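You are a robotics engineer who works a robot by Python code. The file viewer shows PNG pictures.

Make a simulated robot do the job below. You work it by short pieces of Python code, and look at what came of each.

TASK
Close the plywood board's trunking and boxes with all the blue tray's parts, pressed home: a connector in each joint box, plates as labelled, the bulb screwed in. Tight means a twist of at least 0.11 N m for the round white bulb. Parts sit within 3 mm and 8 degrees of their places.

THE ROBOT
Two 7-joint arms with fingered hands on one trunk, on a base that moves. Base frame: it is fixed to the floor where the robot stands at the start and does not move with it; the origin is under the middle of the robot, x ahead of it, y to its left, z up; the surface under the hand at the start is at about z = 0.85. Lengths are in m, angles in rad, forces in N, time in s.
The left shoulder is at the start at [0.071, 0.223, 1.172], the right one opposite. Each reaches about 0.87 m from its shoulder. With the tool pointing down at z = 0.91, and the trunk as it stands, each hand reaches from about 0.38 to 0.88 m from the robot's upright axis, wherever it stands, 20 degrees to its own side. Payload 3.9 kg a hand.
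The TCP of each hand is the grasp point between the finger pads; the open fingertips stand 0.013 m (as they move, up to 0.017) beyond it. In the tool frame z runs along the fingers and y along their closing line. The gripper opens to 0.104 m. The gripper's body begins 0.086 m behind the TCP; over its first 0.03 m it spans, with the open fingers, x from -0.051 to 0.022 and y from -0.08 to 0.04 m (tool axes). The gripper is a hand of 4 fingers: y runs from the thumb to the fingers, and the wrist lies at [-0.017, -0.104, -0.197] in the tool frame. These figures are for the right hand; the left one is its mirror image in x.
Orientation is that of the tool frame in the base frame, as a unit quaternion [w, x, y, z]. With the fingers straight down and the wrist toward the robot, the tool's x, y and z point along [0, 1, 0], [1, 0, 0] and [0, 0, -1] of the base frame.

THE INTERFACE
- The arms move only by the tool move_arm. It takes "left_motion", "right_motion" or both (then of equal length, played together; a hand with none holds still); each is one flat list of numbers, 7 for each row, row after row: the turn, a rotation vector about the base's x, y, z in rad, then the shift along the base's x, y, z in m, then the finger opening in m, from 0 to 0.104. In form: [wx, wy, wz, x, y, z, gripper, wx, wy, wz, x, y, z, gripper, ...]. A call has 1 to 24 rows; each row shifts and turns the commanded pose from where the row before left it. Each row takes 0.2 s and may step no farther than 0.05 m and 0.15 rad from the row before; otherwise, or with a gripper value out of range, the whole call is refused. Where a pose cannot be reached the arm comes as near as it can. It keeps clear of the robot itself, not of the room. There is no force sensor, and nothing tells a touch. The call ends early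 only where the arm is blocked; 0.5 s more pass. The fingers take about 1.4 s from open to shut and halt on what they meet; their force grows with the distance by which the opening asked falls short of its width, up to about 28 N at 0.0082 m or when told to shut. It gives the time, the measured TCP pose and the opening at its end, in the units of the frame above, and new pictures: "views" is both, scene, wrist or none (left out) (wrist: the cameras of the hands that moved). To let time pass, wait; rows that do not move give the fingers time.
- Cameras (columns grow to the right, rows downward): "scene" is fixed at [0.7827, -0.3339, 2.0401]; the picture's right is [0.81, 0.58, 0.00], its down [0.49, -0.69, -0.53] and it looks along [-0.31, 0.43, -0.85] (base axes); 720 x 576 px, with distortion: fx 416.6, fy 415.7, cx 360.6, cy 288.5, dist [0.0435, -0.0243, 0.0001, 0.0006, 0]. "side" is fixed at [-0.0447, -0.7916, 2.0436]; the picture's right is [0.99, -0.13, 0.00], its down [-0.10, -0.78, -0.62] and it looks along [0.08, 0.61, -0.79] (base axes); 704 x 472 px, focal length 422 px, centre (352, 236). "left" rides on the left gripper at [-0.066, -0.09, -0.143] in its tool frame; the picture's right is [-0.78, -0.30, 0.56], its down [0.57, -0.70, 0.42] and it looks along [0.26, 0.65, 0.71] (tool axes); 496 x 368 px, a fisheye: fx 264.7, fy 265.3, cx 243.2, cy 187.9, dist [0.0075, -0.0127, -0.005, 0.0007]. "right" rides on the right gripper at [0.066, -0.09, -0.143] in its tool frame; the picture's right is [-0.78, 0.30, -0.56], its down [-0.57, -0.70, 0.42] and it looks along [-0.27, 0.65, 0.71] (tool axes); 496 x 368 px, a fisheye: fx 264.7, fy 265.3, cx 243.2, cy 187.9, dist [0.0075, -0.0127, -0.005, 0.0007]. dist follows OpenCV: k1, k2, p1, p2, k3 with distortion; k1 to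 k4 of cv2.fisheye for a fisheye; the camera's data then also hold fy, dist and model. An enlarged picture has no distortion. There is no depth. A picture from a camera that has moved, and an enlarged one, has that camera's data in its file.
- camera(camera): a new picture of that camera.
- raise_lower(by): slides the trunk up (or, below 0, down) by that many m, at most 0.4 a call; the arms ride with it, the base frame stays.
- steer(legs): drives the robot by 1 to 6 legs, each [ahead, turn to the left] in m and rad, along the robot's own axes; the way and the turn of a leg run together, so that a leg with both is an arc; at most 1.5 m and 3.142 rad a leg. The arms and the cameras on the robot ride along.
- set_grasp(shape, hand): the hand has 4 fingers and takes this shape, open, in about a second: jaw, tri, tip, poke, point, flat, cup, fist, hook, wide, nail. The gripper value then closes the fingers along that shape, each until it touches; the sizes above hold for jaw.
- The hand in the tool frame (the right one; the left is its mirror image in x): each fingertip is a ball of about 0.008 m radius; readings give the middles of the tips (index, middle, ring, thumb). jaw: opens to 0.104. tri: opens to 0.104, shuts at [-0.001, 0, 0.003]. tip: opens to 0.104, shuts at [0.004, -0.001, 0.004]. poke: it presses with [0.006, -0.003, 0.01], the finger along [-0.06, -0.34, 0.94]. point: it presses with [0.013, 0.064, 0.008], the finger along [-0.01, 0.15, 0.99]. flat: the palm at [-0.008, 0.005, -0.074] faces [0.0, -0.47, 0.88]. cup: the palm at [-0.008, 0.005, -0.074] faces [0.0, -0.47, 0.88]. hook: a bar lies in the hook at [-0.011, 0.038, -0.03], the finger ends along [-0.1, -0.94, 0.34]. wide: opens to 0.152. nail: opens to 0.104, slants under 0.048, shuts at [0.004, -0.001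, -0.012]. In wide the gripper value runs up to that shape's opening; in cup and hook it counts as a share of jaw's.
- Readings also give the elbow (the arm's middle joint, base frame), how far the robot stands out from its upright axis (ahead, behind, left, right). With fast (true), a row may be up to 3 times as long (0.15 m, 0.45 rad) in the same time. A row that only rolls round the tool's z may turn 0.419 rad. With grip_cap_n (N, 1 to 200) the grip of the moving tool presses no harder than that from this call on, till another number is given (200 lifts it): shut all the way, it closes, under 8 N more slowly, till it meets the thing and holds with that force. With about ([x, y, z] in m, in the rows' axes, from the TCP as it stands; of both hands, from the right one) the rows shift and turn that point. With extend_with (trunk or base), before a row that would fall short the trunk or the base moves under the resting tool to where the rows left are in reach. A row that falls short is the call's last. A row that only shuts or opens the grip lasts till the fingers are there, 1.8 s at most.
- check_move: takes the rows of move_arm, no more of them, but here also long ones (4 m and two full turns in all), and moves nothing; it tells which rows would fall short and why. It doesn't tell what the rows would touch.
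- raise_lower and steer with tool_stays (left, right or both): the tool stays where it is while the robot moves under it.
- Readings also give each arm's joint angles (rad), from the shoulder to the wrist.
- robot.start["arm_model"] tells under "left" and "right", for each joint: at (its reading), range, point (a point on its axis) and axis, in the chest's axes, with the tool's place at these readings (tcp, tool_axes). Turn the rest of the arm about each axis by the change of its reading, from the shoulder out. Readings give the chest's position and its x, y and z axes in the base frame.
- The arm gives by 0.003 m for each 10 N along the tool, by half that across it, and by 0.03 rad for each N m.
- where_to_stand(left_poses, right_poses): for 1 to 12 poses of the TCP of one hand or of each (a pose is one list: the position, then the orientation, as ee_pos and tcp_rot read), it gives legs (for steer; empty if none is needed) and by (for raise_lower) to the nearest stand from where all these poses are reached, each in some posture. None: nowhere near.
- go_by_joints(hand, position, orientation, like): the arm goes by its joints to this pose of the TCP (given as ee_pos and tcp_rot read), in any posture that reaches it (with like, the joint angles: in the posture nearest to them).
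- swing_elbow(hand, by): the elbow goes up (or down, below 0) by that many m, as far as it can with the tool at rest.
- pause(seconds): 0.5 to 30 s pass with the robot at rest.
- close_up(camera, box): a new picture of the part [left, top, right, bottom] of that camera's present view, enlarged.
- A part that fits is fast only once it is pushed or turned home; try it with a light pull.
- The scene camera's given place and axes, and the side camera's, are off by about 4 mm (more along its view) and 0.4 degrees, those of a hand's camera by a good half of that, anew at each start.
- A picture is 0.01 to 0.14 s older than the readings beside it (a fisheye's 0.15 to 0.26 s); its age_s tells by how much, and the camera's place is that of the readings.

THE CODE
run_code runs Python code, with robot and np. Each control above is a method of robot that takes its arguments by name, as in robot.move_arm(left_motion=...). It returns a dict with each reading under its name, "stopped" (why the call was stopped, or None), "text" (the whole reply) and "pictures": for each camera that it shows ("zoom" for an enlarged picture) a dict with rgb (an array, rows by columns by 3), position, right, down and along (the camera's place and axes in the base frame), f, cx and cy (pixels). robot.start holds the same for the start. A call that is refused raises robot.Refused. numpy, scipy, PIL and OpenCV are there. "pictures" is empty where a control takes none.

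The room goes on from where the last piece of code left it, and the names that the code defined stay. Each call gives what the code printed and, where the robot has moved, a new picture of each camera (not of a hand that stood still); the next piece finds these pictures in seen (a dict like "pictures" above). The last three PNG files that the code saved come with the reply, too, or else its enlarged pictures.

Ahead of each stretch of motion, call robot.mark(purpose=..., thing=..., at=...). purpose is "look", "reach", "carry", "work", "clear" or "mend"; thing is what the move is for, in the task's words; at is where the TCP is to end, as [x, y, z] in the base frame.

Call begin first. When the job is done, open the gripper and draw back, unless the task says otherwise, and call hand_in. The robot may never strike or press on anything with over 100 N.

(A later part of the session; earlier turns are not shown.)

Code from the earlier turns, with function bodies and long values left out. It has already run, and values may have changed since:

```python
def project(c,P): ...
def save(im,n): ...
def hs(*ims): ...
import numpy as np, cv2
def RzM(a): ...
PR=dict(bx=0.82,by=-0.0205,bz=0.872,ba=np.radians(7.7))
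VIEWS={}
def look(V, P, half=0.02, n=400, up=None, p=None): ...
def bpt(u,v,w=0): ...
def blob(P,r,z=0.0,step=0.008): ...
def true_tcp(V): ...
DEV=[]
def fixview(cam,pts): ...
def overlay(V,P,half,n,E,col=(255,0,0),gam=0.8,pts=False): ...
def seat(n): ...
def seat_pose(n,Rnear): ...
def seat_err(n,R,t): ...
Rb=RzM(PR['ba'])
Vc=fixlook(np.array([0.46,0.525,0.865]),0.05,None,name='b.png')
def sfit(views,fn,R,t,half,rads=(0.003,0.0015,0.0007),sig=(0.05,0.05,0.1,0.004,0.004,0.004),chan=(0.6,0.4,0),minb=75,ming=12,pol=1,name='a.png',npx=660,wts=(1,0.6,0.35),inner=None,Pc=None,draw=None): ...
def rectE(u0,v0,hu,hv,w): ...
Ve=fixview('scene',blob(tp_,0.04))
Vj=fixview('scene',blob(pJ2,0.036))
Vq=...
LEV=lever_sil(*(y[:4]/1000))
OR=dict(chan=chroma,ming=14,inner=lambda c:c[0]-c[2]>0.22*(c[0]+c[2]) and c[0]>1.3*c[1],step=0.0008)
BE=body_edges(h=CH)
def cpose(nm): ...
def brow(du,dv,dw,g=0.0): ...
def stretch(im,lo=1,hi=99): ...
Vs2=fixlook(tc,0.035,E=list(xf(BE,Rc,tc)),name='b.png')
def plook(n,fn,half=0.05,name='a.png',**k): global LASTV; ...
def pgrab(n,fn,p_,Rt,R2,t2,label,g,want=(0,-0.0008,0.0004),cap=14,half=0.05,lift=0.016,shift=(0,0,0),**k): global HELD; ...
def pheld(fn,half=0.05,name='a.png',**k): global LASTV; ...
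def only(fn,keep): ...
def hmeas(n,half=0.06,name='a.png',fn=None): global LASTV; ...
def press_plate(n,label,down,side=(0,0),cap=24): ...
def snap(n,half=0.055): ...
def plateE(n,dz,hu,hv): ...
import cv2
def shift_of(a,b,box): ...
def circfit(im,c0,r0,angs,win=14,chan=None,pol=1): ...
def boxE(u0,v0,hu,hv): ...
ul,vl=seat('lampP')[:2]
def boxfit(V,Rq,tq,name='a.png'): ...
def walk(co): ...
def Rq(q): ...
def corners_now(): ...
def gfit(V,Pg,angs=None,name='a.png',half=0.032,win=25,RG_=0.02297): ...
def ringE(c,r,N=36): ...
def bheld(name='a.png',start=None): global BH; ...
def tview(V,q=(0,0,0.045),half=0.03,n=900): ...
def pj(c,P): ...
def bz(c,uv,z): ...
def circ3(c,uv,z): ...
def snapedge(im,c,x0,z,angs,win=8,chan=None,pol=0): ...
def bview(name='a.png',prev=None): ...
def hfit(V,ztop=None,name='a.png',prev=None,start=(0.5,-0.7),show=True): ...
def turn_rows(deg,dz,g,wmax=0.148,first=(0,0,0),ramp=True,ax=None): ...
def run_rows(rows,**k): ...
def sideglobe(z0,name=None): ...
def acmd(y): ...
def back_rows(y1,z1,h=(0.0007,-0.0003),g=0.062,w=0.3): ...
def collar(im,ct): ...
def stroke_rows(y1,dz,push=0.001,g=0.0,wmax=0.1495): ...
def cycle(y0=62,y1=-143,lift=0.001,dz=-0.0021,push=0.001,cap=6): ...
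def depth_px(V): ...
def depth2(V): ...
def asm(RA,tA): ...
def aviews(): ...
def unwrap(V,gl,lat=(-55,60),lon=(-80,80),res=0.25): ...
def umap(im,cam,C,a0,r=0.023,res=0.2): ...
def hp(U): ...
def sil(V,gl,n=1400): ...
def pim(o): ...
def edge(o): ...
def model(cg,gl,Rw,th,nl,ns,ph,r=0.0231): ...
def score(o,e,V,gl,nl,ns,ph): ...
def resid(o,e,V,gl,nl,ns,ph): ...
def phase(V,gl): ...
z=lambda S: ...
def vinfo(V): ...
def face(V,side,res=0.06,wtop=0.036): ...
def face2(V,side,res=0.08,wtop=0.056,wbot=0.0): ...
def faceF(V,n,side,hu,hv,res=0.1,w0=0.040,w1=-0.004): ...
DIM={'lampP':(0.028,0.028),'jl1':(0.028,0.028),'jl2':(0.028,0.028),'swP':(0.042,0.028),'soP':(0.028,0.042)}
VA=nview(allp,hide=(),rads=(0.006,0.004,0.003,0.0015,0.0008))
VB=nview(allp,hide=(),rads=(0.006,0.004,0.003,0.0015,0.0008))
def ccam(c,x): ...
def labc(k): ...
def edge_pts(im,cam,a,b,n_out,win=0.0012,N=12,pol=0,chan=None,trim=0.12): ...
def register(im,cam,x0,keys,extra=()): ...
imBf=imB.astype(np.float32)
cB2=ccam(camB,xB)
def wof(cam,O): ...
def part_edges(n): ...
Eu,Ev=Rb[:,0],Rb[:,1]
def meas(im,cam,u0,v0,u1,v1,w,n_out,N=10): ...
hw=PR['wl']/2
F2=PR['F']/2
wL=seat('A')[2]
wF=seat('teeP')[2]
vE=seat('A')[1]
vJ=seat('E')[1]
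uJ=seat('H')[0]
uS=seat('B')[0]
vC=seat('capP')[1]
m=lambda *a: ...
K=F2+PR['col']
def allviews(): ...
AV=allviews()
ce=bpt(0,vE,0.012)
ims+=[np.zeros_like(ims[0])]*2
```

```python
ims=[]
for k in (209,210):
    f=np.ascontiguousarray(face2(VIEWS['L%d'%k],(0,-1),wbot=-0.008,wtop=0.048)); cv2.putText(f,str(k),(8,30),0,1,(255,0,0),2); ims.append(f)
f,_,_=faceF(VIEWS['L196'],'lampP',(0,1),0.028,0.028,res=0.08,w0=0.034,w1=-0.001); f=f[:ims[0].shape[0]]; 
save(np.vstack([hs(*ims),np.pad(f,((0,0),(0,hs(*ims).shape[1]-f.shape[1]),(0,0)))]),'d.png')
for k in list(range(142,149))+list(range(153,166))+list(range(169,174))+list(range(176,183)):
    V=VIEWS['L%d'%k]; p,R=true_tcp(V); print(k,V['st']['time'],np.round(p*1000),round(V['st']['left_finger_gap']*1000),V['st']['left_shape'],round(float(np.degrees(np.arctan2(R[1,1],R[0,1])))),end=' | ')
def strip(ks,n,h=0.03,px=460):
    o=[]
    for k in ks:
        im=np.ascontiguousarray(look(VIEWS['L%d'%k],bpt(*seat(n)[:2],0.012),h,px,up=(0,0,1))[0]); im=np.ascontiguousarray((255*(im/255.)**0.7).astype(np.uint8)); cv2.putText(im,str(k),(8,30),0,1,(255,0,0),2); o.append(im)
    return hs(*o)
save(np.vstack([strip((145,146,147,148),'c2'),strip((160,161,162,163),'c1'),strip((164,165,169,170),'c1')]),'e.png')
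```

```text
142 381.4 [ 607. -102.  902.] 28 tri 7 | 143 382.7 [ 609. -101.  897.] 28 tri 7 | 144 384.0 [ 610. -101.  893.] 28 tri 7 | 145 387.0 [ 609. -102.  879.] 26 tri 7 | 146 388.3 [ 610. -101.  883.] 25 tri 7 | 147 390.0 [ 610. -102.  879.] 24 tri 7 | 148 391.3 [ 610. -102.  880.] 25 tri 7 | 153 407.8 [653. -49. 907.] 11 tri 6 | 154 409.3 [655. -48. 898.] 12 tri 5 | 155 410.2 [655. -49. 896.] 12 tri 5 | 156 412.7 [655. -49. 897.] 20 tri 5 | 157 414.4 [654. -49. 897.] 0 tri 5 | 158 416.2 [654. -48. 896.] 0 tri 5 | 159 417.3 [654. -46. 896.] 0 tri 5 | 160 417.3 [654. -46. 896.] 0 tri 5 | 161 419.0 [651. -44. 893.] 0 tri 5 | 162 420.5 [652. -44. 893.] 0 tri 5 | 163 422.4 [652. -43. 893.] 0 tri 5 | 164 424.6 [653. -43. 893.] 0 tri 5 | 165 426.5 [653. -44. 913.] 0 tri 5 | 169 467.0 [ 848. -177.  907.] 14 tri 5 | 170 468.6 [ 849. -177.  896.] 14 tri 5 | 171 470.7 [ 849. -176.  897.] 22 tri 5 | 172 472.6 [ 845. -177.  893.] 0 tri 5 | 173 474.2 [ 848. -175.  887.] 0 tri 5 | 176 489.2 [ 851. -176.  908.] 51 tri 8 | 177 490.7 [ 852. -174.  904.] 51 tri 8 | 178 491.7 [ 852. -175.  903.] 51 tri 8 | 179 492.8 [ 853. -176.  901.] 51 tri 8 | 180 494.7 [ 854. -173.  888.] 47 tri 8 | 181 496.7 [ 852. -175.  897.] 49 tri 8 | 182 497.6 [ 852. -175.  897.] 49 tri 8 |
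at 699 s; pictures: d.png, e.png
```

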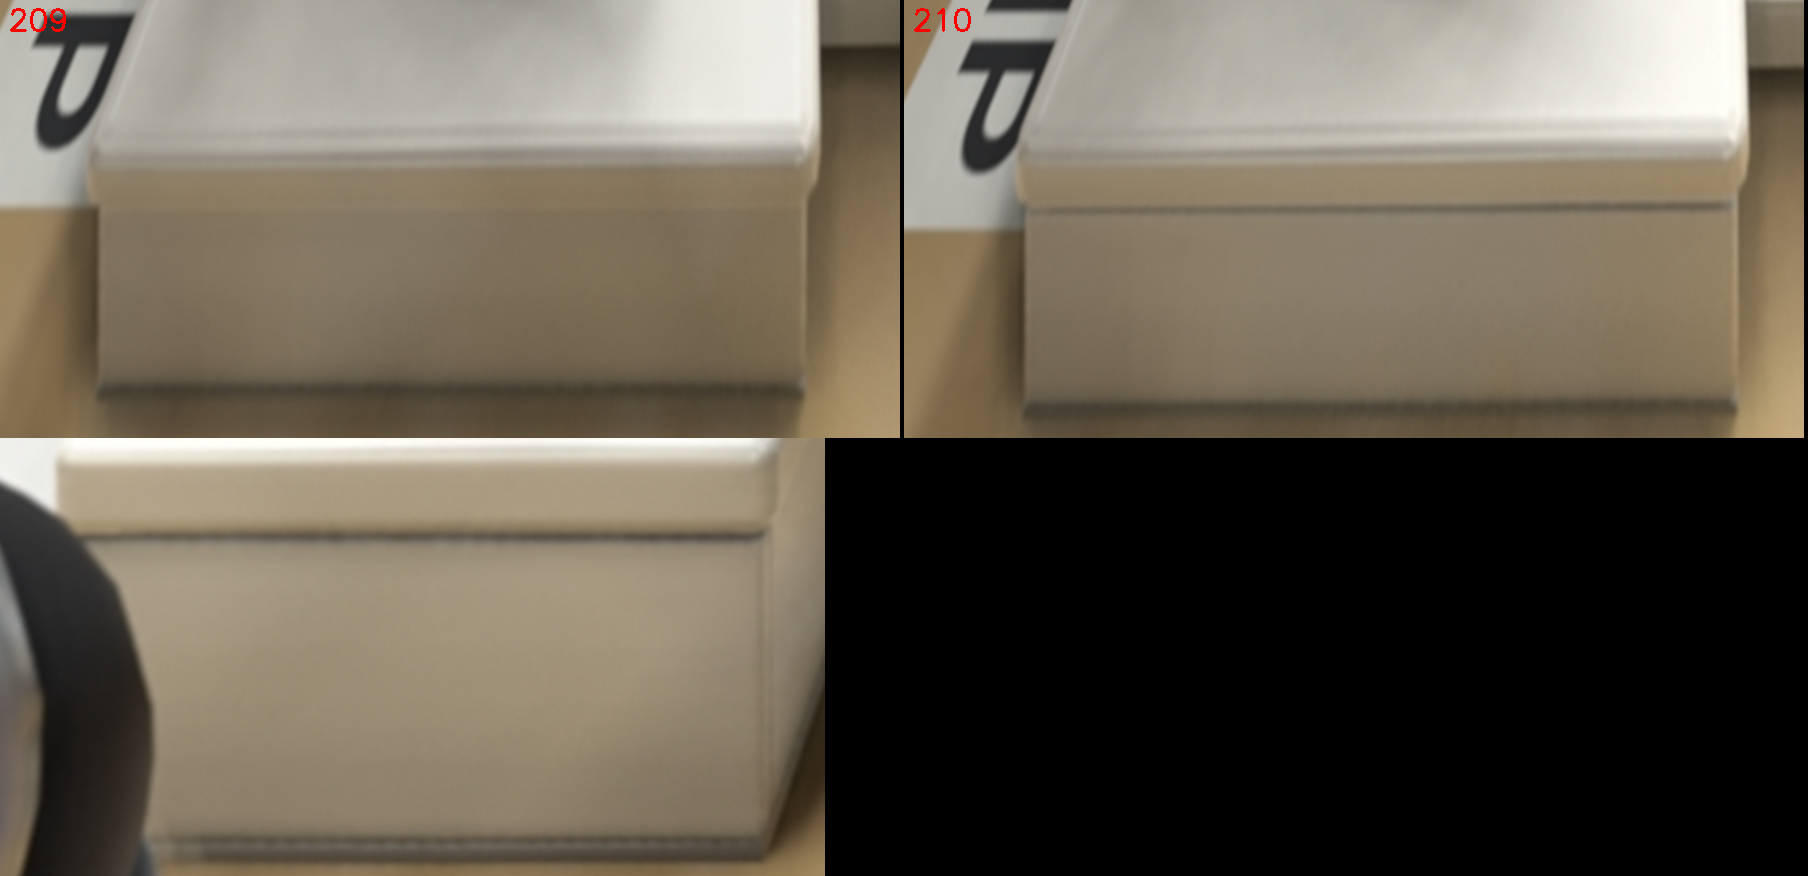

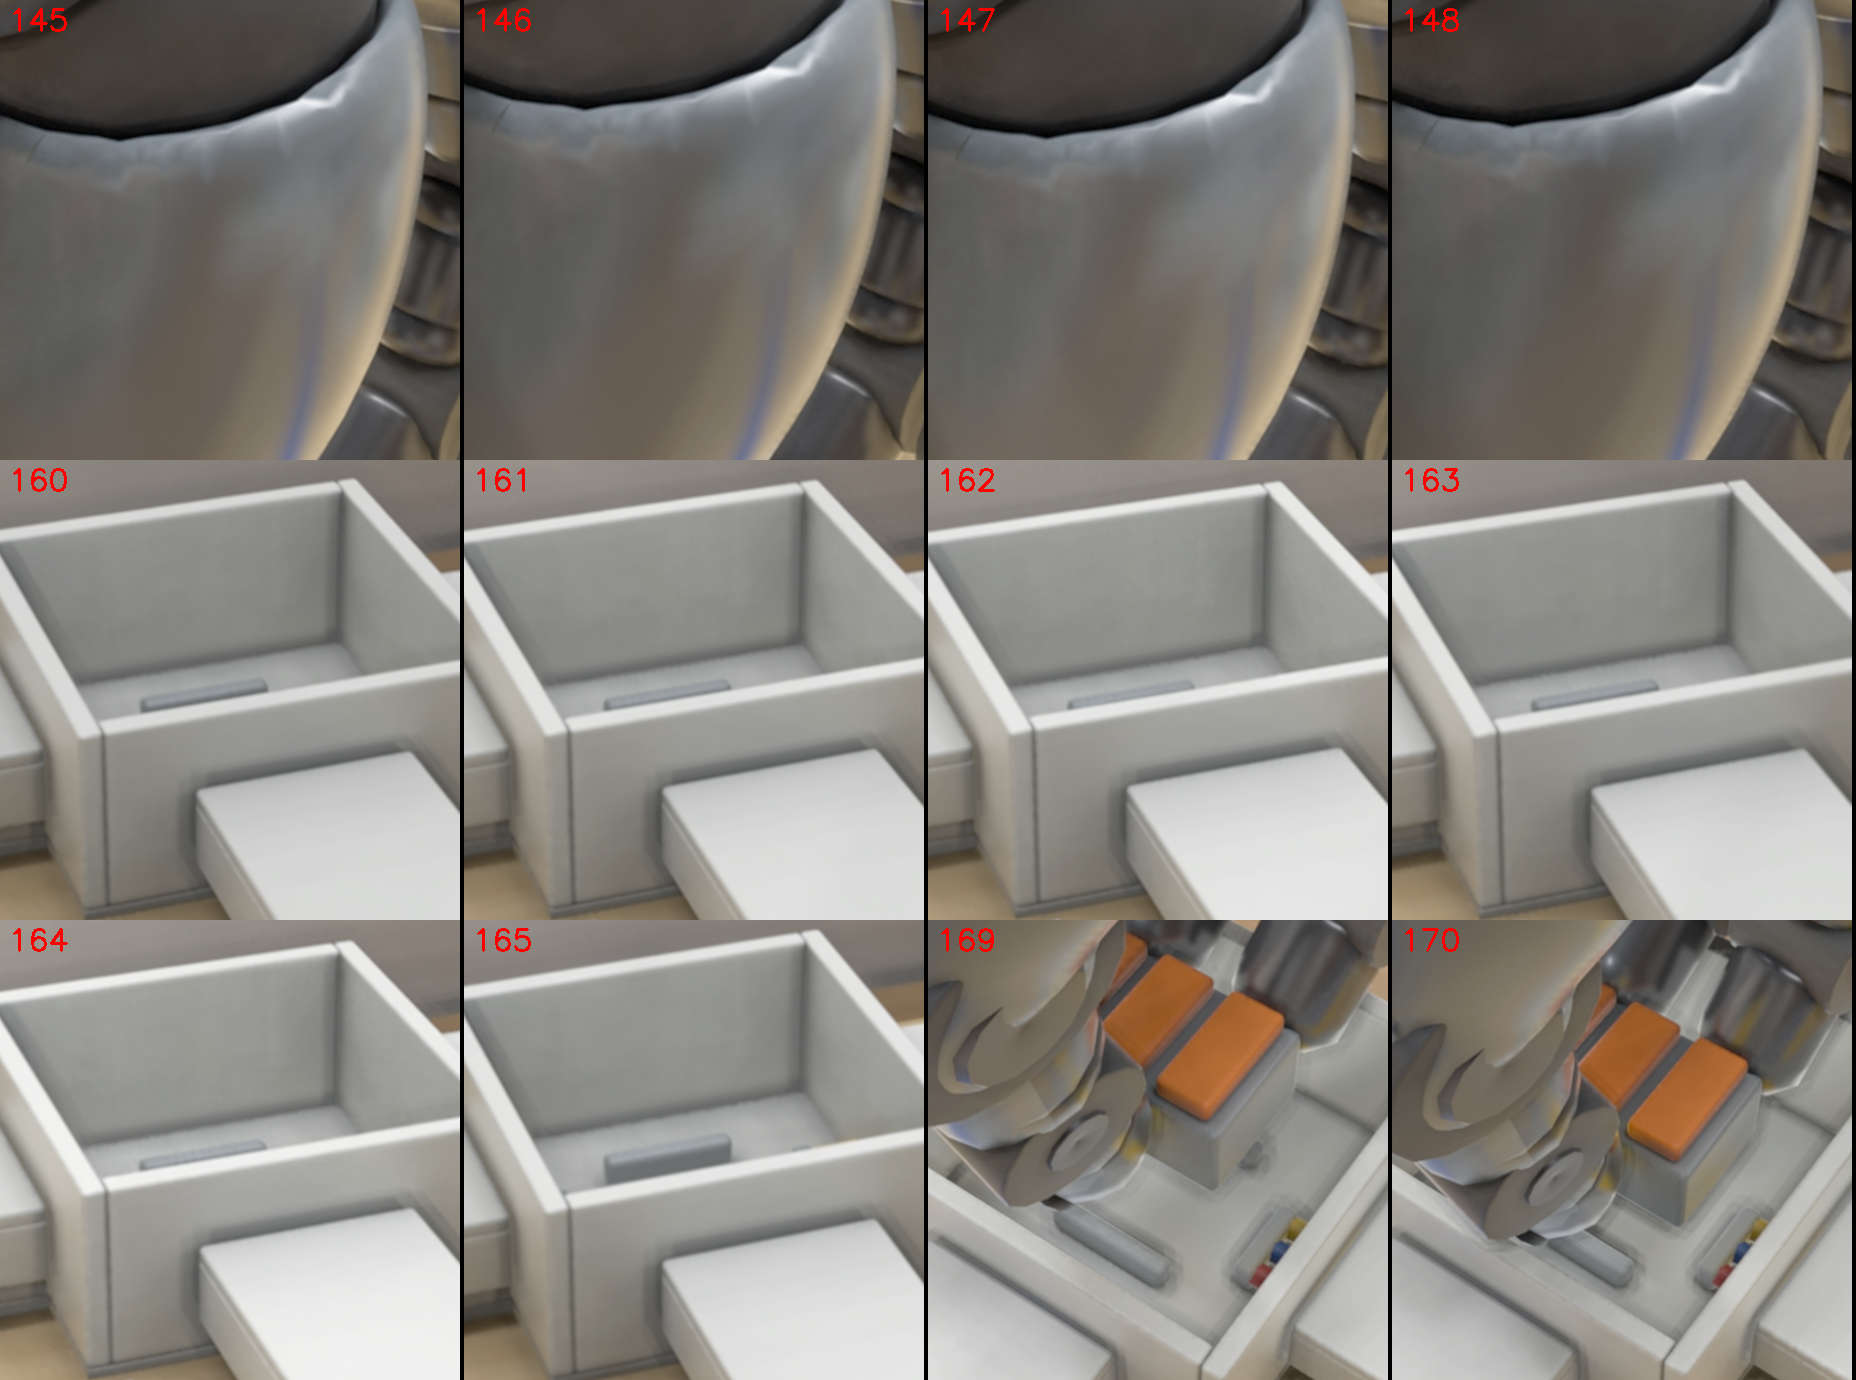

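```python
def one(V,n,tag,h=0.024,px=600):
    im=look(V,bpt(*seat(n)[:2],0.010),h,px,up=(0,0,1))[0]; im=np.ascontiguousarray((255*(im/255.)**0.6).astype(np.uint8)); cv2.putText(im,tag,(8,30),0,1,(255,0,0),2); return im
r1=hs(*[one(VIEWS['L%d'%k],'c2',str(k)) for k in (156,164,165)])
r2=hs(*[one(VIEWS['L%d'%k],'c1',str(k)) for k in (171,173,176)])
save(np.vstack([r1,r2]),'d.png')
o=[]
for tag,V in (('Vj',Vj),('Vq',Vq),('Ve',Ve),('Vc0',Vc[0]),('Vs2',Vs2[0])):
    for n in ('c2','c1'):
        im=one(V,n,tag+n,h=0.035,px=360)
        o.append(im)
save(np.vstack([hs(*o[0::2]),hs(*o[1::2])]),'e.png')
```

```text
at 699 s; pictures: d.png, e.png
```

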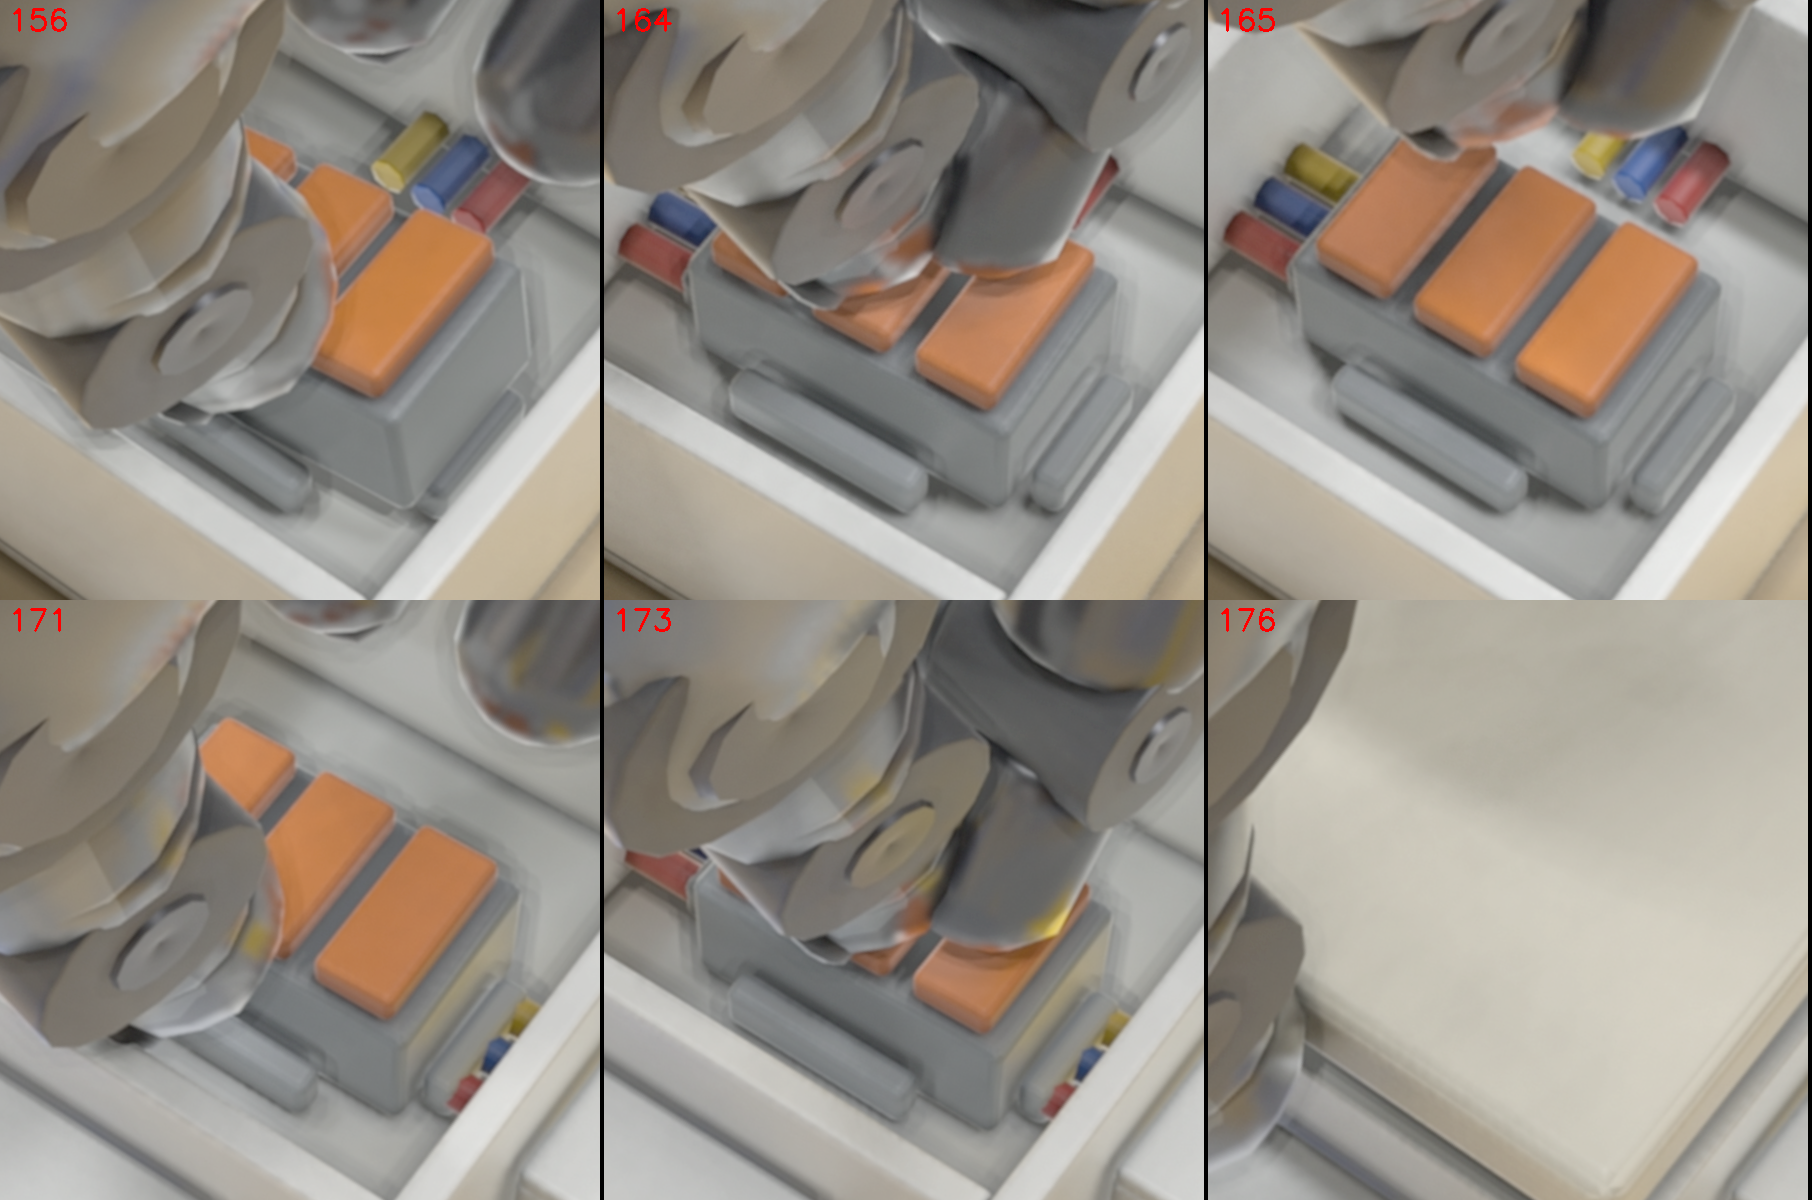

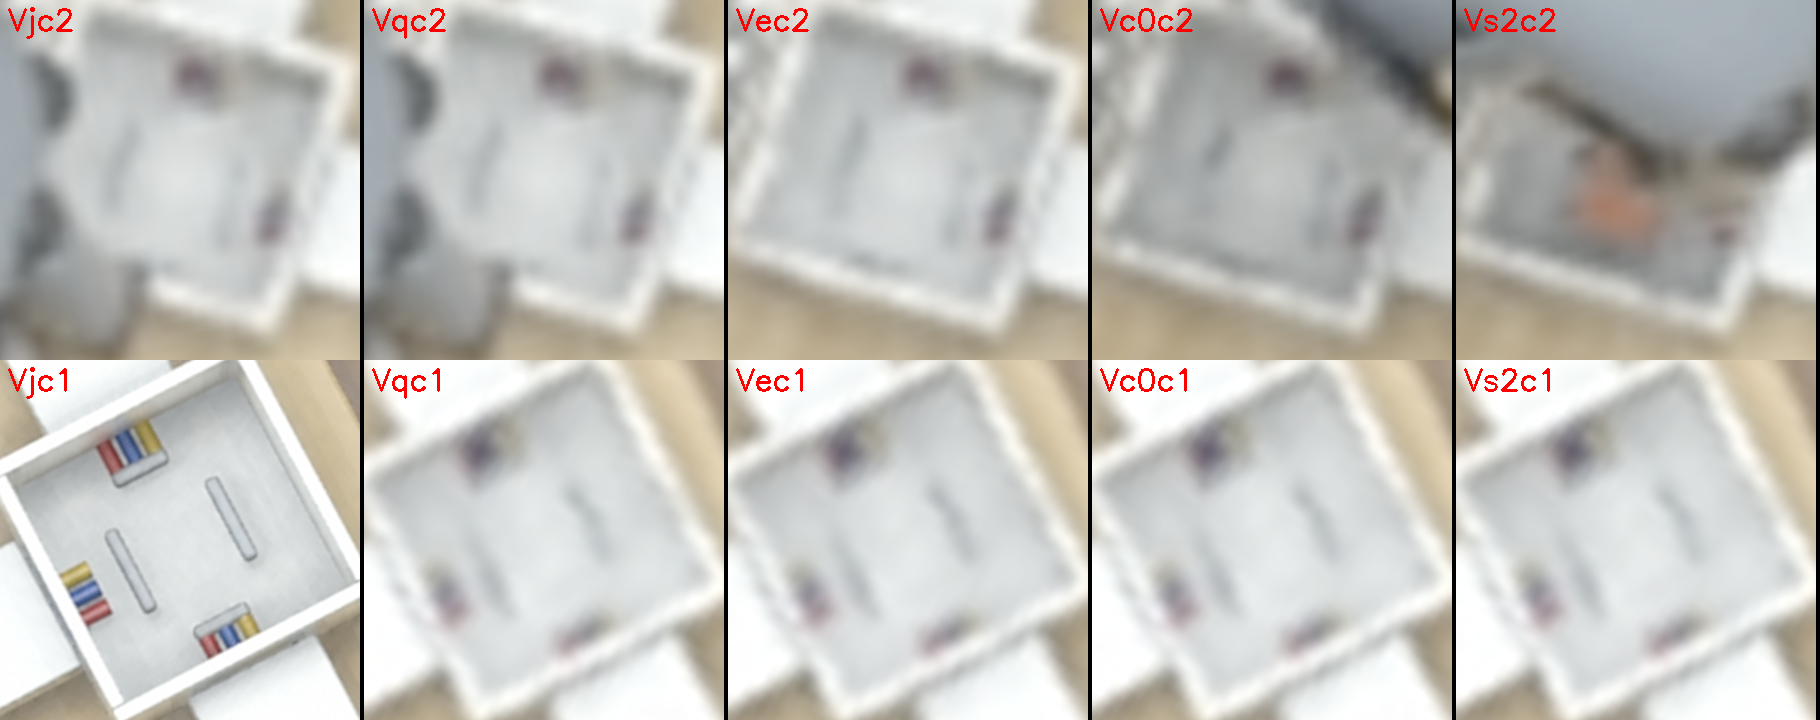

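```python
for k,n in ((171,'c1'),(172,'c1'),(173,'c1'),(163,'c2'),(164,'c2'),(165,'c2')):
    Rs,t0=seat_pose(n,RzM(np.radians(97.7)))
    try:
        R_,t_=sfit([VIEWS['L%d'%k]],LEV,Rs,t0,0.03,rads=(0.002,0.0012,0.0006),sig=(0.02,0.02,0.1,0.002,0.002,0.002),name='z.png',draw=BE,wts=(1,),**OR); print(k,end=' '); seat_err(n,R_,t_)
    except Exception as e: print(k,'ERR',e)
for k in range(1,149):
    V=VIEWS.get('L%d'%k)
    if V is None or 'st' not in V: continue
    s_=V['st']; p=np.array(s_['left_ee_pos']); cp=V['cmd']['p'] if isinstance(V['cmd'],dict) else V['cmd'][0]
    if p[1]<0.15 and p[2]<0.915: print(k,s_['time'],np.round(Rb.T@(p-bpt(0,0,0))*1000,1),'dev %.1f'%((p-cp)[2]*1000),'gap %.0f'%(s_['left_finger_gap']*1000))
```

```text
sfit [[(0, 16, 0.02), (1, 16, 0.0), (2, 5, 0.04), (3, 5, 0.01), (4, 9, -0.04), (5, 16, 0.01), (6, 1, -0.23), (7, 5, 0.03), (8, 4, 0.05), (9, 6, 0.02), (11, 5, -0.01)]] 
   moved deg [0.06 0.43 1.31] mm [ 0.53  0.04 -1.07] sd [0.56 0.76 0.3 ] [0.36 0.31 0.68]
171   c1 off seat (u,v,w) mm [ 0.53 -0.03 -1.07] rot (u,v,w) deg [0.12 0.42 1.31]
 sfit [[(0, 5, 0.02), (1, 14, 0.02), (2, 5, -0.01), (5, 7, -0.06), (6, 1, 0.06)]] 
   moved deg [-0.04 -0.1   1.07] mm [ 0.31  0.07 -1.73] sd [0.98 1.13 0.72] [0.67 0.52 1.24]
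172   c1 off seat (u,v,w) mm [ 0.32  0.02 -1.73] rot (u,v,w) deg [-0.05 -0.1   1.07]
 sfit [[(0, 5, 0.13), (1, 13, 0.06), (2, 5, -0.04), (5, 8, -0.05), (6, 2, 0.07)]] 
   moved deg [ 0.06 -0.29  1.58] mm [ 0.25  0.32 -3.55] sd [0.98 1.12 0.75] [0.66 0.55 1.27]
173   c1 off seat (u,v,w) mm [ 0.29  0.28 -3.55] rot (u,v,w) deg [ 0.02 -0.29  1.58]
 sfit [[(0, 10, 0.0), (1, 16, 0.04), (2, 5, -0.02), (3, 2, -0.02), (5, 9, -0.07), (6, 5, -0.01), (10, 2, 0.03)]] 
   moved deg [-0.14 -0.38  0.09] mm [ 0.96  1.14 -1.7 ] sd [0.81 0.95 0.52] [0.47 0.37 0.91]
163   c2 off seat (u,v,w) mm [ 1.1  1.  -1.7] rot (u,v,w) deg [-0.19 -0.36  0.09]
 sfit [[(0, 10, 0.05), (1, 16, 0.04), (2, 5, -0.01), (3, 2, -0.01), (5, 10, -0.06), (6, 5, 0.01), (8, 1, -0.29), (10, 5, 0.03)]] 
   moved deg [ 0.11 -0.2   0.24] mm [ 1.02  1.01 -1.67] sd [0.77 0.94 0.5 ] [0.46 0.37 0.89]
164   c2 off seat (u,v,w) mm [ 1.15  0.86 -1.67] rot (u,v,w) deg [ 0.08 -0.22  0.24]
 sfit [[(0, 16, 0.07), (1, 16, 0.09), (2, 5, -0.03), (3, 5, -0.02), (4, 16, -0.06), (5, 16, -0.03), (6, 5, -0.01), (7, 5, -0.01), (8, 13, -0.02), (9, 16, -0.06), (10, 5, 0.0), (11, 1, -0.28)]] 
   moved deg [-0.71 -0.63  0.32] mm [ 0.45  0.76 -0.95] sd [0.52 0.73 0.33] [0.26 0.24 0.54]
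165   c2 off seat (u,v,w) mm [ 0.55  0.69 -0.95] rot (u,v,w) deg [-0.79 -0.52  0.32]
7 16.0 [ -73.3 -154.8   44.2] dev 0.3 gap 23
8 17.3 [ -76.2 -157.1   28.2] dev -0.3 gap 23
9 18.5 [ -76.  -156.2   21.5] dev 0.5 gap 23
10 19.6 [ -75.8 -155.8   18.4] dev 3.4 gap 23
11 20.5 [ -75.5 -156.2   17.1] dev 6.1 gap 21
12 21.4 [ -74.6 -156.8   17.7] dev -1.1 gap 22
14 31.9 [ 1.3 47.  45.8] dev -0.8 gap 20
15 33.0 [ 3.2 47.4 33.1] dev 1.9 gap 20
16 34.3 [ 2.6 47.6 34.2] dev 4.0 gap 19
17 35.2 [ 1.8 45.9 33.9] dev 0.2 gap 19
18 37.5 [-0.6 47.2 33.1] dev 6.8 gap 15
19 40.9 [-0.2 52.  45.1] dev -0.7 gap 41
20 43.9 [ 3.5 49.8 23.6] dev 0.2 gap 22
21 45.4 [ 1.3 50.2 26.5] dev -0.8 gap 22
22 46.7 [ 0.7 50.5 17.6] dev -0.7 gap 22
23 47.8 [ 1.7 51.1 15.5] dev 6.7 gap 20
24 48.3 [ 1.7 50.6 15. ] dev 9.2 gap 20
25 49.3 [ 2.3 51.5 14.7] dev -1.5 gap 21
26 50.2 [ 2.4 51.5 15. ] dev -3.1 gap 20
28 61.0 [-74.2   0.5  32.8] dev -0.4 gap 20
29 61.9 [-78.2  -0.3  30. ] dev -1.0 gap 20
30 63.2 [-76.6  -0.6  21.3] dev -0.7 gap 20
31 64.6 [-78.5   0.   18.4] dev 7.2 gap 19
32 65.8 [-77.9  -1.1  19.6] dev -0.2 gap 20
35 79.1 [   4.1 -217.3   30.9] dev -2.3 gap 0
36 79.1 [   4.1 -217.3   30.9] dev -2.3 gap 0
38 87.1 [ -92.7 -107.3   -3.4] dev 0.6 gap 23
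39 88.3 [ -91.9 -107.2   20.2] dev 0.2 gap 22
40 91.8 [-139.5 -131.2   34.7] dev -1.4 gap 22
41 97.8 [-139.4 -159.9   38. ] dev -0.0 gap 0
42 100.9 [-139.1 -101.8   18.9] dev -0.2 gap 42
43 103.0 [-139.3 -103.3   18.3] dev -0.8 gap 23
44 103.0 [-139.3 -103.3   18.3] dev -0.8 gap 23
45 107.3 [-89.  -95.5  29.4] dev -1.1 gap 22
46 111.5 [-92.9 -65.2  39. ] dev -1.0 gap 44
47 111.5 [-92.9 -65.2  39. ] dev -1.0 gap 44
48 113.4 [-90.9 -96.6  -3.6] dev -1.4 gap 39
49 118.3 [-148.   -67.8   30.7] dev -0.8 gap 24
50 122.0 [-147.3 -135.7   44.5] dev 0.0 gap 0
51 125.4 [-155.9  -83.6   49.8] dev 0.5 gap 38
52 128.8 [-151.6 -105.3   23.8] dev -0.9 gap 39
53 133.7 [   0.6 -216.    28.4] dev -0.5 gap 23
54 134.6 [   0.5 -210.4   26.9] dev -1.1 gap 23
55 135.9 [   2.5 -210.9   18.7] dev 0.4 gap 23
56 137.4 [   1.  -212.2   14.3] dev 7.8 gap 21
57 138.3 [   1.1 -211.7   16.6] dev 0.9 gap 21
58 139.0 [   1.4 -211.8   16.9] dev -1.3 gap 21
64 157.1 [ -0.1 -70.3  31.9] dev -1.6 gap 22
65 158.0 [  1.3 -76.8  28.9] dev -0.8 gap 22
66 158.0 [  1.3 -76.8  28.9] dev -0.8 gap 22
67 159.1 [  1.8 -76.   28.8] dev -0.4 gap 22
68 160.6 [  0.4 -75.2  21.3] dev -0.6 gap 21
69 162.3 [  1.8 -77.8  18.1] dev 8.2 gap 20
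70 163.4 [  0.8 -77.3  18.3] dev 11.9 gap 20
71 164.3 [  0.9 -77.3  17.9] dev 13.5 gap 20
72 165.8 [  1.5 -77.9  19.6] dev -1.8 gap 20
79 192.9 [-228.8 -109.5   33.3] dev -1.8 gap 22
80 194.2 [-227.6 -114.3   30.9] dev -1.1 gap 22
81 195.7 [-227.7 -112.7   21.4] dev -1.3 gap 22
82 197.4 [-227.1 -114.    17.8] dev 8.7 gap 20
83 198.7 [-227.2 -112.7   20.5] dev -2.1 gap 18
87 213.8 [-177.1   48.    43.2] dev -0.6 gap 24
88 215.1 [-176.   49.   40.] dev -0.6 gap 24
89 216.6 [-175.5   48.5   30.3] dev -1.1 gap 23
90 218.1 [-176.6   48.8   20.4] dev -1.8 gap 22
91 219.6 [-176.3   49.    16.5] dev 6.2 gap 21
92 220.9 [-176.4   48.4   19. ] dev -3.8 gap 20
99 245.0 [ 0.2 27.5 37.9] dev -1.2 gap 0
107 281.3 [-153.1 -154.5   51.2] dev -1.4 gap 34
108 283.0 [-153.5 -155.3   47.2] dev 8.9 gap 30
109 284.1 [-153.7 -155.3   47. ] dev 12.7 gap 29
110 285.6 [-153.6 -154.7   47.9] dev -2.1 gap 29
111 286.5 [-153.6 -154.8   48.3] dev -3.3 gap 29
115 303.1 [ 1.9 15.5 36.5] dev -0.9 gap 30
116 304.2 [ 2.4 12.2 33.1] dev -1.0 gap 30
117 305.5 [ 4.7 13.7 31.9] dev 1.5 gap 30
118 306.8 [ 3.3 12.7 28.5] dev -0.6 gap 30
119 309.2 [ 4.  13.8 12.6] dev 4.5 gap 28
120 310.5 [ 3.4 12.7 16.1] dev -2.4 gap 28
123 329.2 [-117.5 -257.1   35.8] dev -0.2 gap 20
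124 330.5 [-120.9 -257.    30.1] dev -1.3 gap 20
125 331.8 [-120.9 -255.6   22.5] dev -0.1 gap 22
126 332.9 [-120.6 -256.4   19.3] dev 1.7 gap 20
127 334.4 [-121.3 -256.    17.3] dev 9.7 gap 21
128 335.7 [-121.9 -256.1   18.9] dev -2.2 gap 20
134 354.6 [  -0.2 -241.8   38.3] dev -0.2 gap 30
135 355.9 [   1.5 -240.7   33.2] dev -1.1 gap 30
136 357.2 [   1.8 -241.7   30. ] dev -0.7 gap 31
137 360.2 [   3.4 -241.7   15.9] dev 7.5 gap 28
138 361.5 [   2.5 -241.7   15.4] dev -4.1 gap 28
142 381.4 [-229.5  -49.3   39.6] dev 1.1 gap 28
143 382.7 [-228.3  -48.9   32.9] dev -0.7 gap 28
144 384.0 [-228.   -49.6   29.1] dev -0.5 gap 28
145 387.0 [-228.2  -49.3   14.7] dev 6.2 gap 26
146 388.3 [-226.6  -49.1   19.1] dev 0.2 gap 25
147 390.0 [-227.7  -49.1   15.9] dev 10.8 gap 24
148 391.3 [-227.8  -50.7   17.1] dev -1.2 gap 25
at 699 s; pictures: z.png
```

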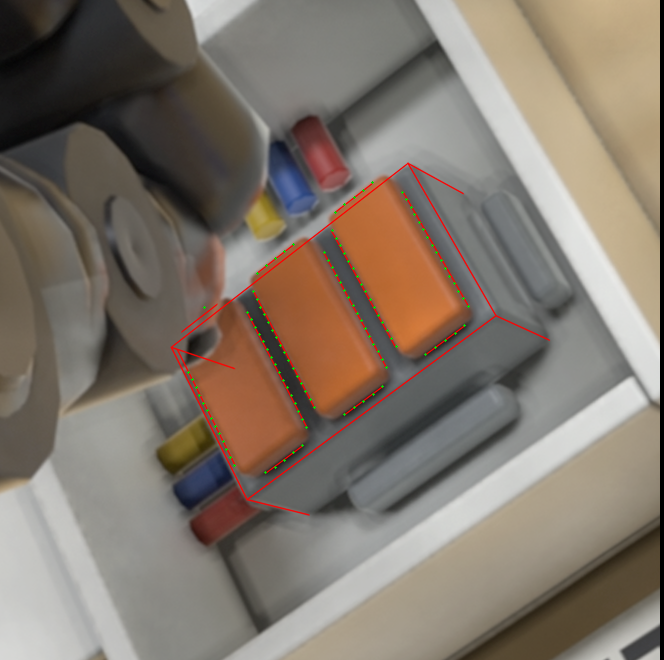

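```python
def topv(V,n,w,half=0.027,res=0.06):
    u0,v0=seat(n)[:2]; im,cam=look(V,bpt(u0,v0,0.01),0.045,1500)
    s=np.arange(-half*1000,half*1000,res)/1000; A,B=np.meshgrid(s,s)
    P=bpt(u0,v0,w)+(-B[...,None])*Rb[:,0]+(-A[...,None])*Rb[:,1]
    uv=project(cam,P.reshape(-1,3)).reshape(A.shape+(2,)).astype(np.float32)
    o=cv2.remap(im,uv[...,0],uv[...,1],cv2.INTER_CUBIC); return np.ascontiguousarray((255*(o/255.)**0.65).astype(np.uint8))
o=[]
for k,n in ((171,'c1'),(173,'c1'),(164,'c2'),(165,'c2')):
    im=topv(VIEWS['L%d'%k],n,0.006); cv2.putText(im,str(k),(8,30),0,1,(255,0,0),2)
    for g in range(0,900,100): cv2.line(im,(g,0),(g,899),(0,255,0),1); cv2.line(im,(0,g),(899,g),(0,255,0),1)
    o.append(im)
save(np.vstack([hs(o[0],o[1]),hs(o[2],o[3])]),'d.png')
print([(i,np.round(d*1000,1)) for i,d in enumerate(DEV) if 205<=i<=216])
```

```text
[(205, array([-0.8,  2.3,  0.2])), (206, array([-2.2,  2.1, -0.1])), (207, array([-1.2,  3.9,  0.7])), (208, array([-1.3,  2.4, -0.3])), (209, array([-1.5,  2.5, -0.3])), (210, array([-1.7,  2.8, -0.3])), (211, array([-1. ,  2.4,  1.1])), (212, array([-2.4,  1.2,  0.5])), (213, array([-1.9,  2.4, 11.5])), (214, array([-0.8,  1.6, -1.4])), (215, array([-0.9,  1.8, -1.3])), (216, array([-1.3,  1.4, -0.5]))]
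at 699 s; pictures: d.png
```

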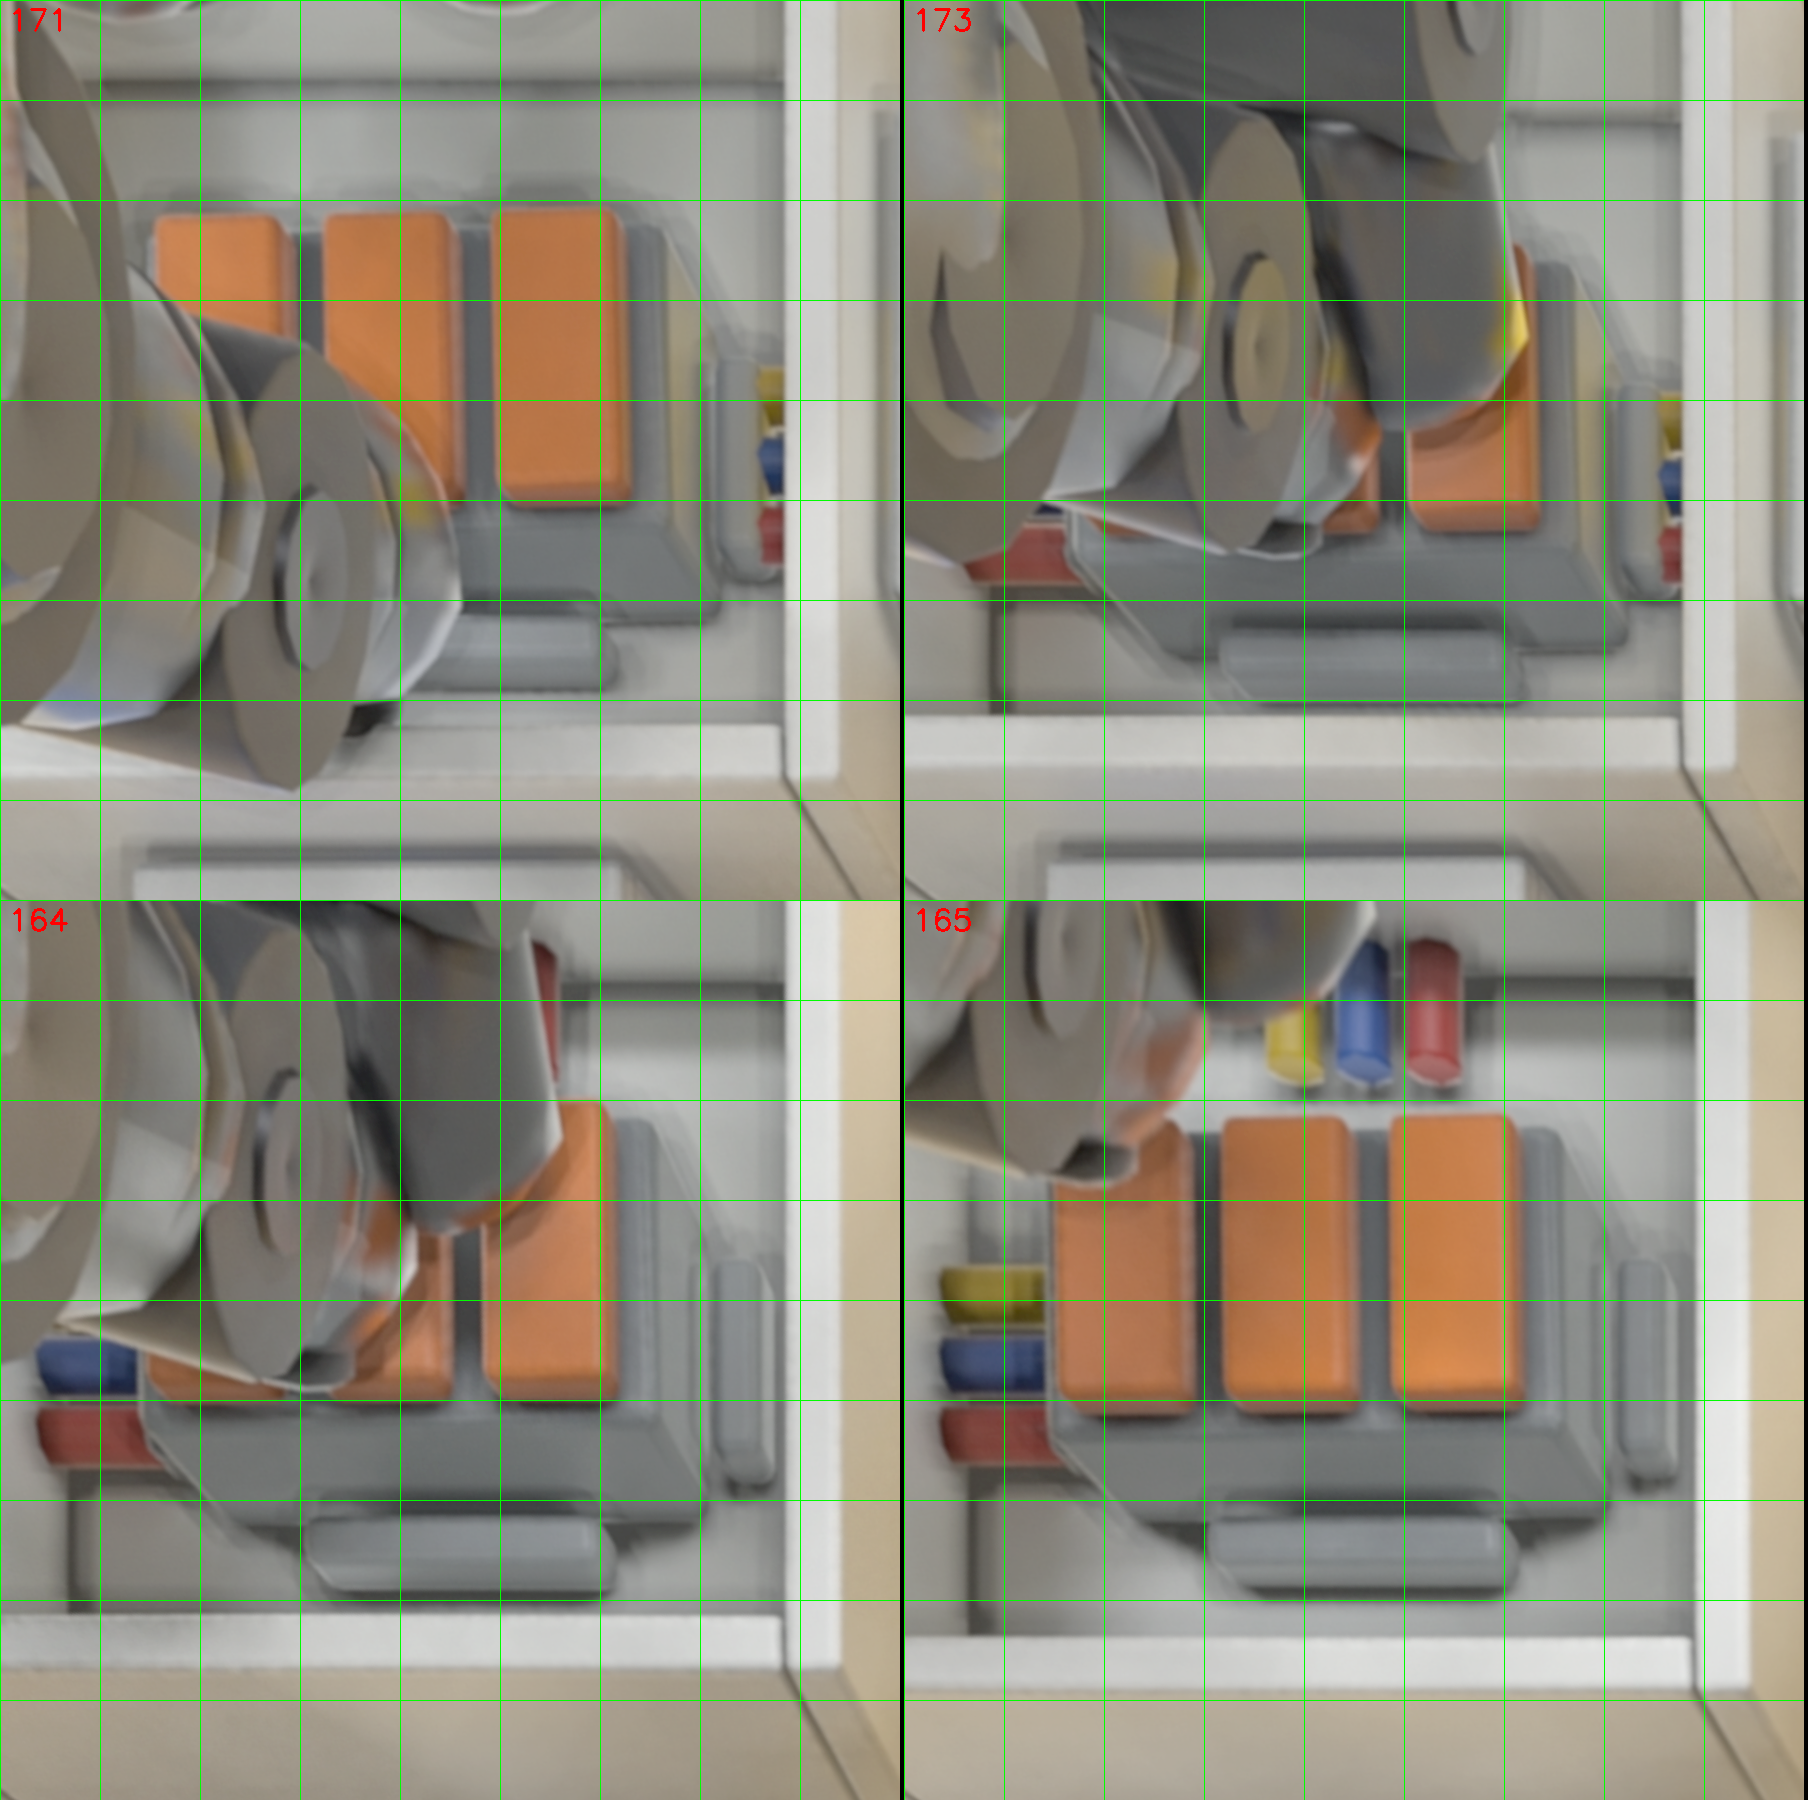

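```python
def lidface(V,n,res=0.06,span=None):
    u0,v0,w,a,_=seat(n); c=Rb.T@(V['tiles'][0]['position']-bpt(u0,v0,0))
    if n in 'ABCDEFGH': L=PR['L'+n]/2; hw=PR['wl']/2; nn=np.array([0,np.sign(c[1])]) if a==0 else np.array([np.sign(c[0]),0])
    else: L=0.025; hw=PR['F']/2; nn=np.array(span)
    t=np.array([-nn[1],nn[0]]); im,cam=look(V,bpt(u0,v0,0.01),L*1.2+0.02,2000)
    s=np.linspace(-L-0.004,L+0.004,600); ww=np.arange(0.024,-0.006,-0.0001); S_,W_=np.meshgrid(s,ww)
    P=bpt(u0,v0,0)+(S_[...,None]*(Rb[:,:2]@t))+(Rb[:,:2]@nn)*hw+W_[...,None]*Rb[:,2]
    uv=project(cam,P.reshape(-1,3)).reshape(S_.shape+(2,)).astype(np.float32)
    o=cv2.remap(im,uv[...,0],uv[...,1],cv2.INTER_CUBIC); o=np.ascontiguousarray((255*(o/255.)**0.7).astype(np.uint8))
    for x in (0,0.0058,0.0158): y=int(round((0.024-x)/0.0001)); cv2.line(o,(0,y),(599,y),(255,0,0),1)
    cv2.putText(o,V['name']+n,(8,24),0,0.8,(0,0,255),2); return o
R1=[hs(*[lidface(VIEWS['L%d'%k],n) for k in ks]) for n,ks in (('E',(10,11,12)),('A',(126,127,128)),('G',(55,56,58)),('C',(30,31,32)))]
save(np.vstack(R1),'d.png')
o=[]
for n,ks in (('teeP',(119,120)),('capP',(145,147))):
    for k in ks:
        V=VIEWS['L%d'%k]; c=bpt(*seat(n)[:2],0.01); u0,v0,w=seat(n)[:3]
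        E=rectE(u0,v0,F2,F2,w)+rectE(u0,v0,F2,F2,0.0); im=overlay(V,c,0.04,700,E); cv2.putText(im,str(k),(8,30),0,1,(255,0,0),2); o.append(im)
save(np.vstack([hs(*o[:2]),hs(*o[2:])]),'e.png')
```

```text
at 699 s; pictures: d.png, e.png
```

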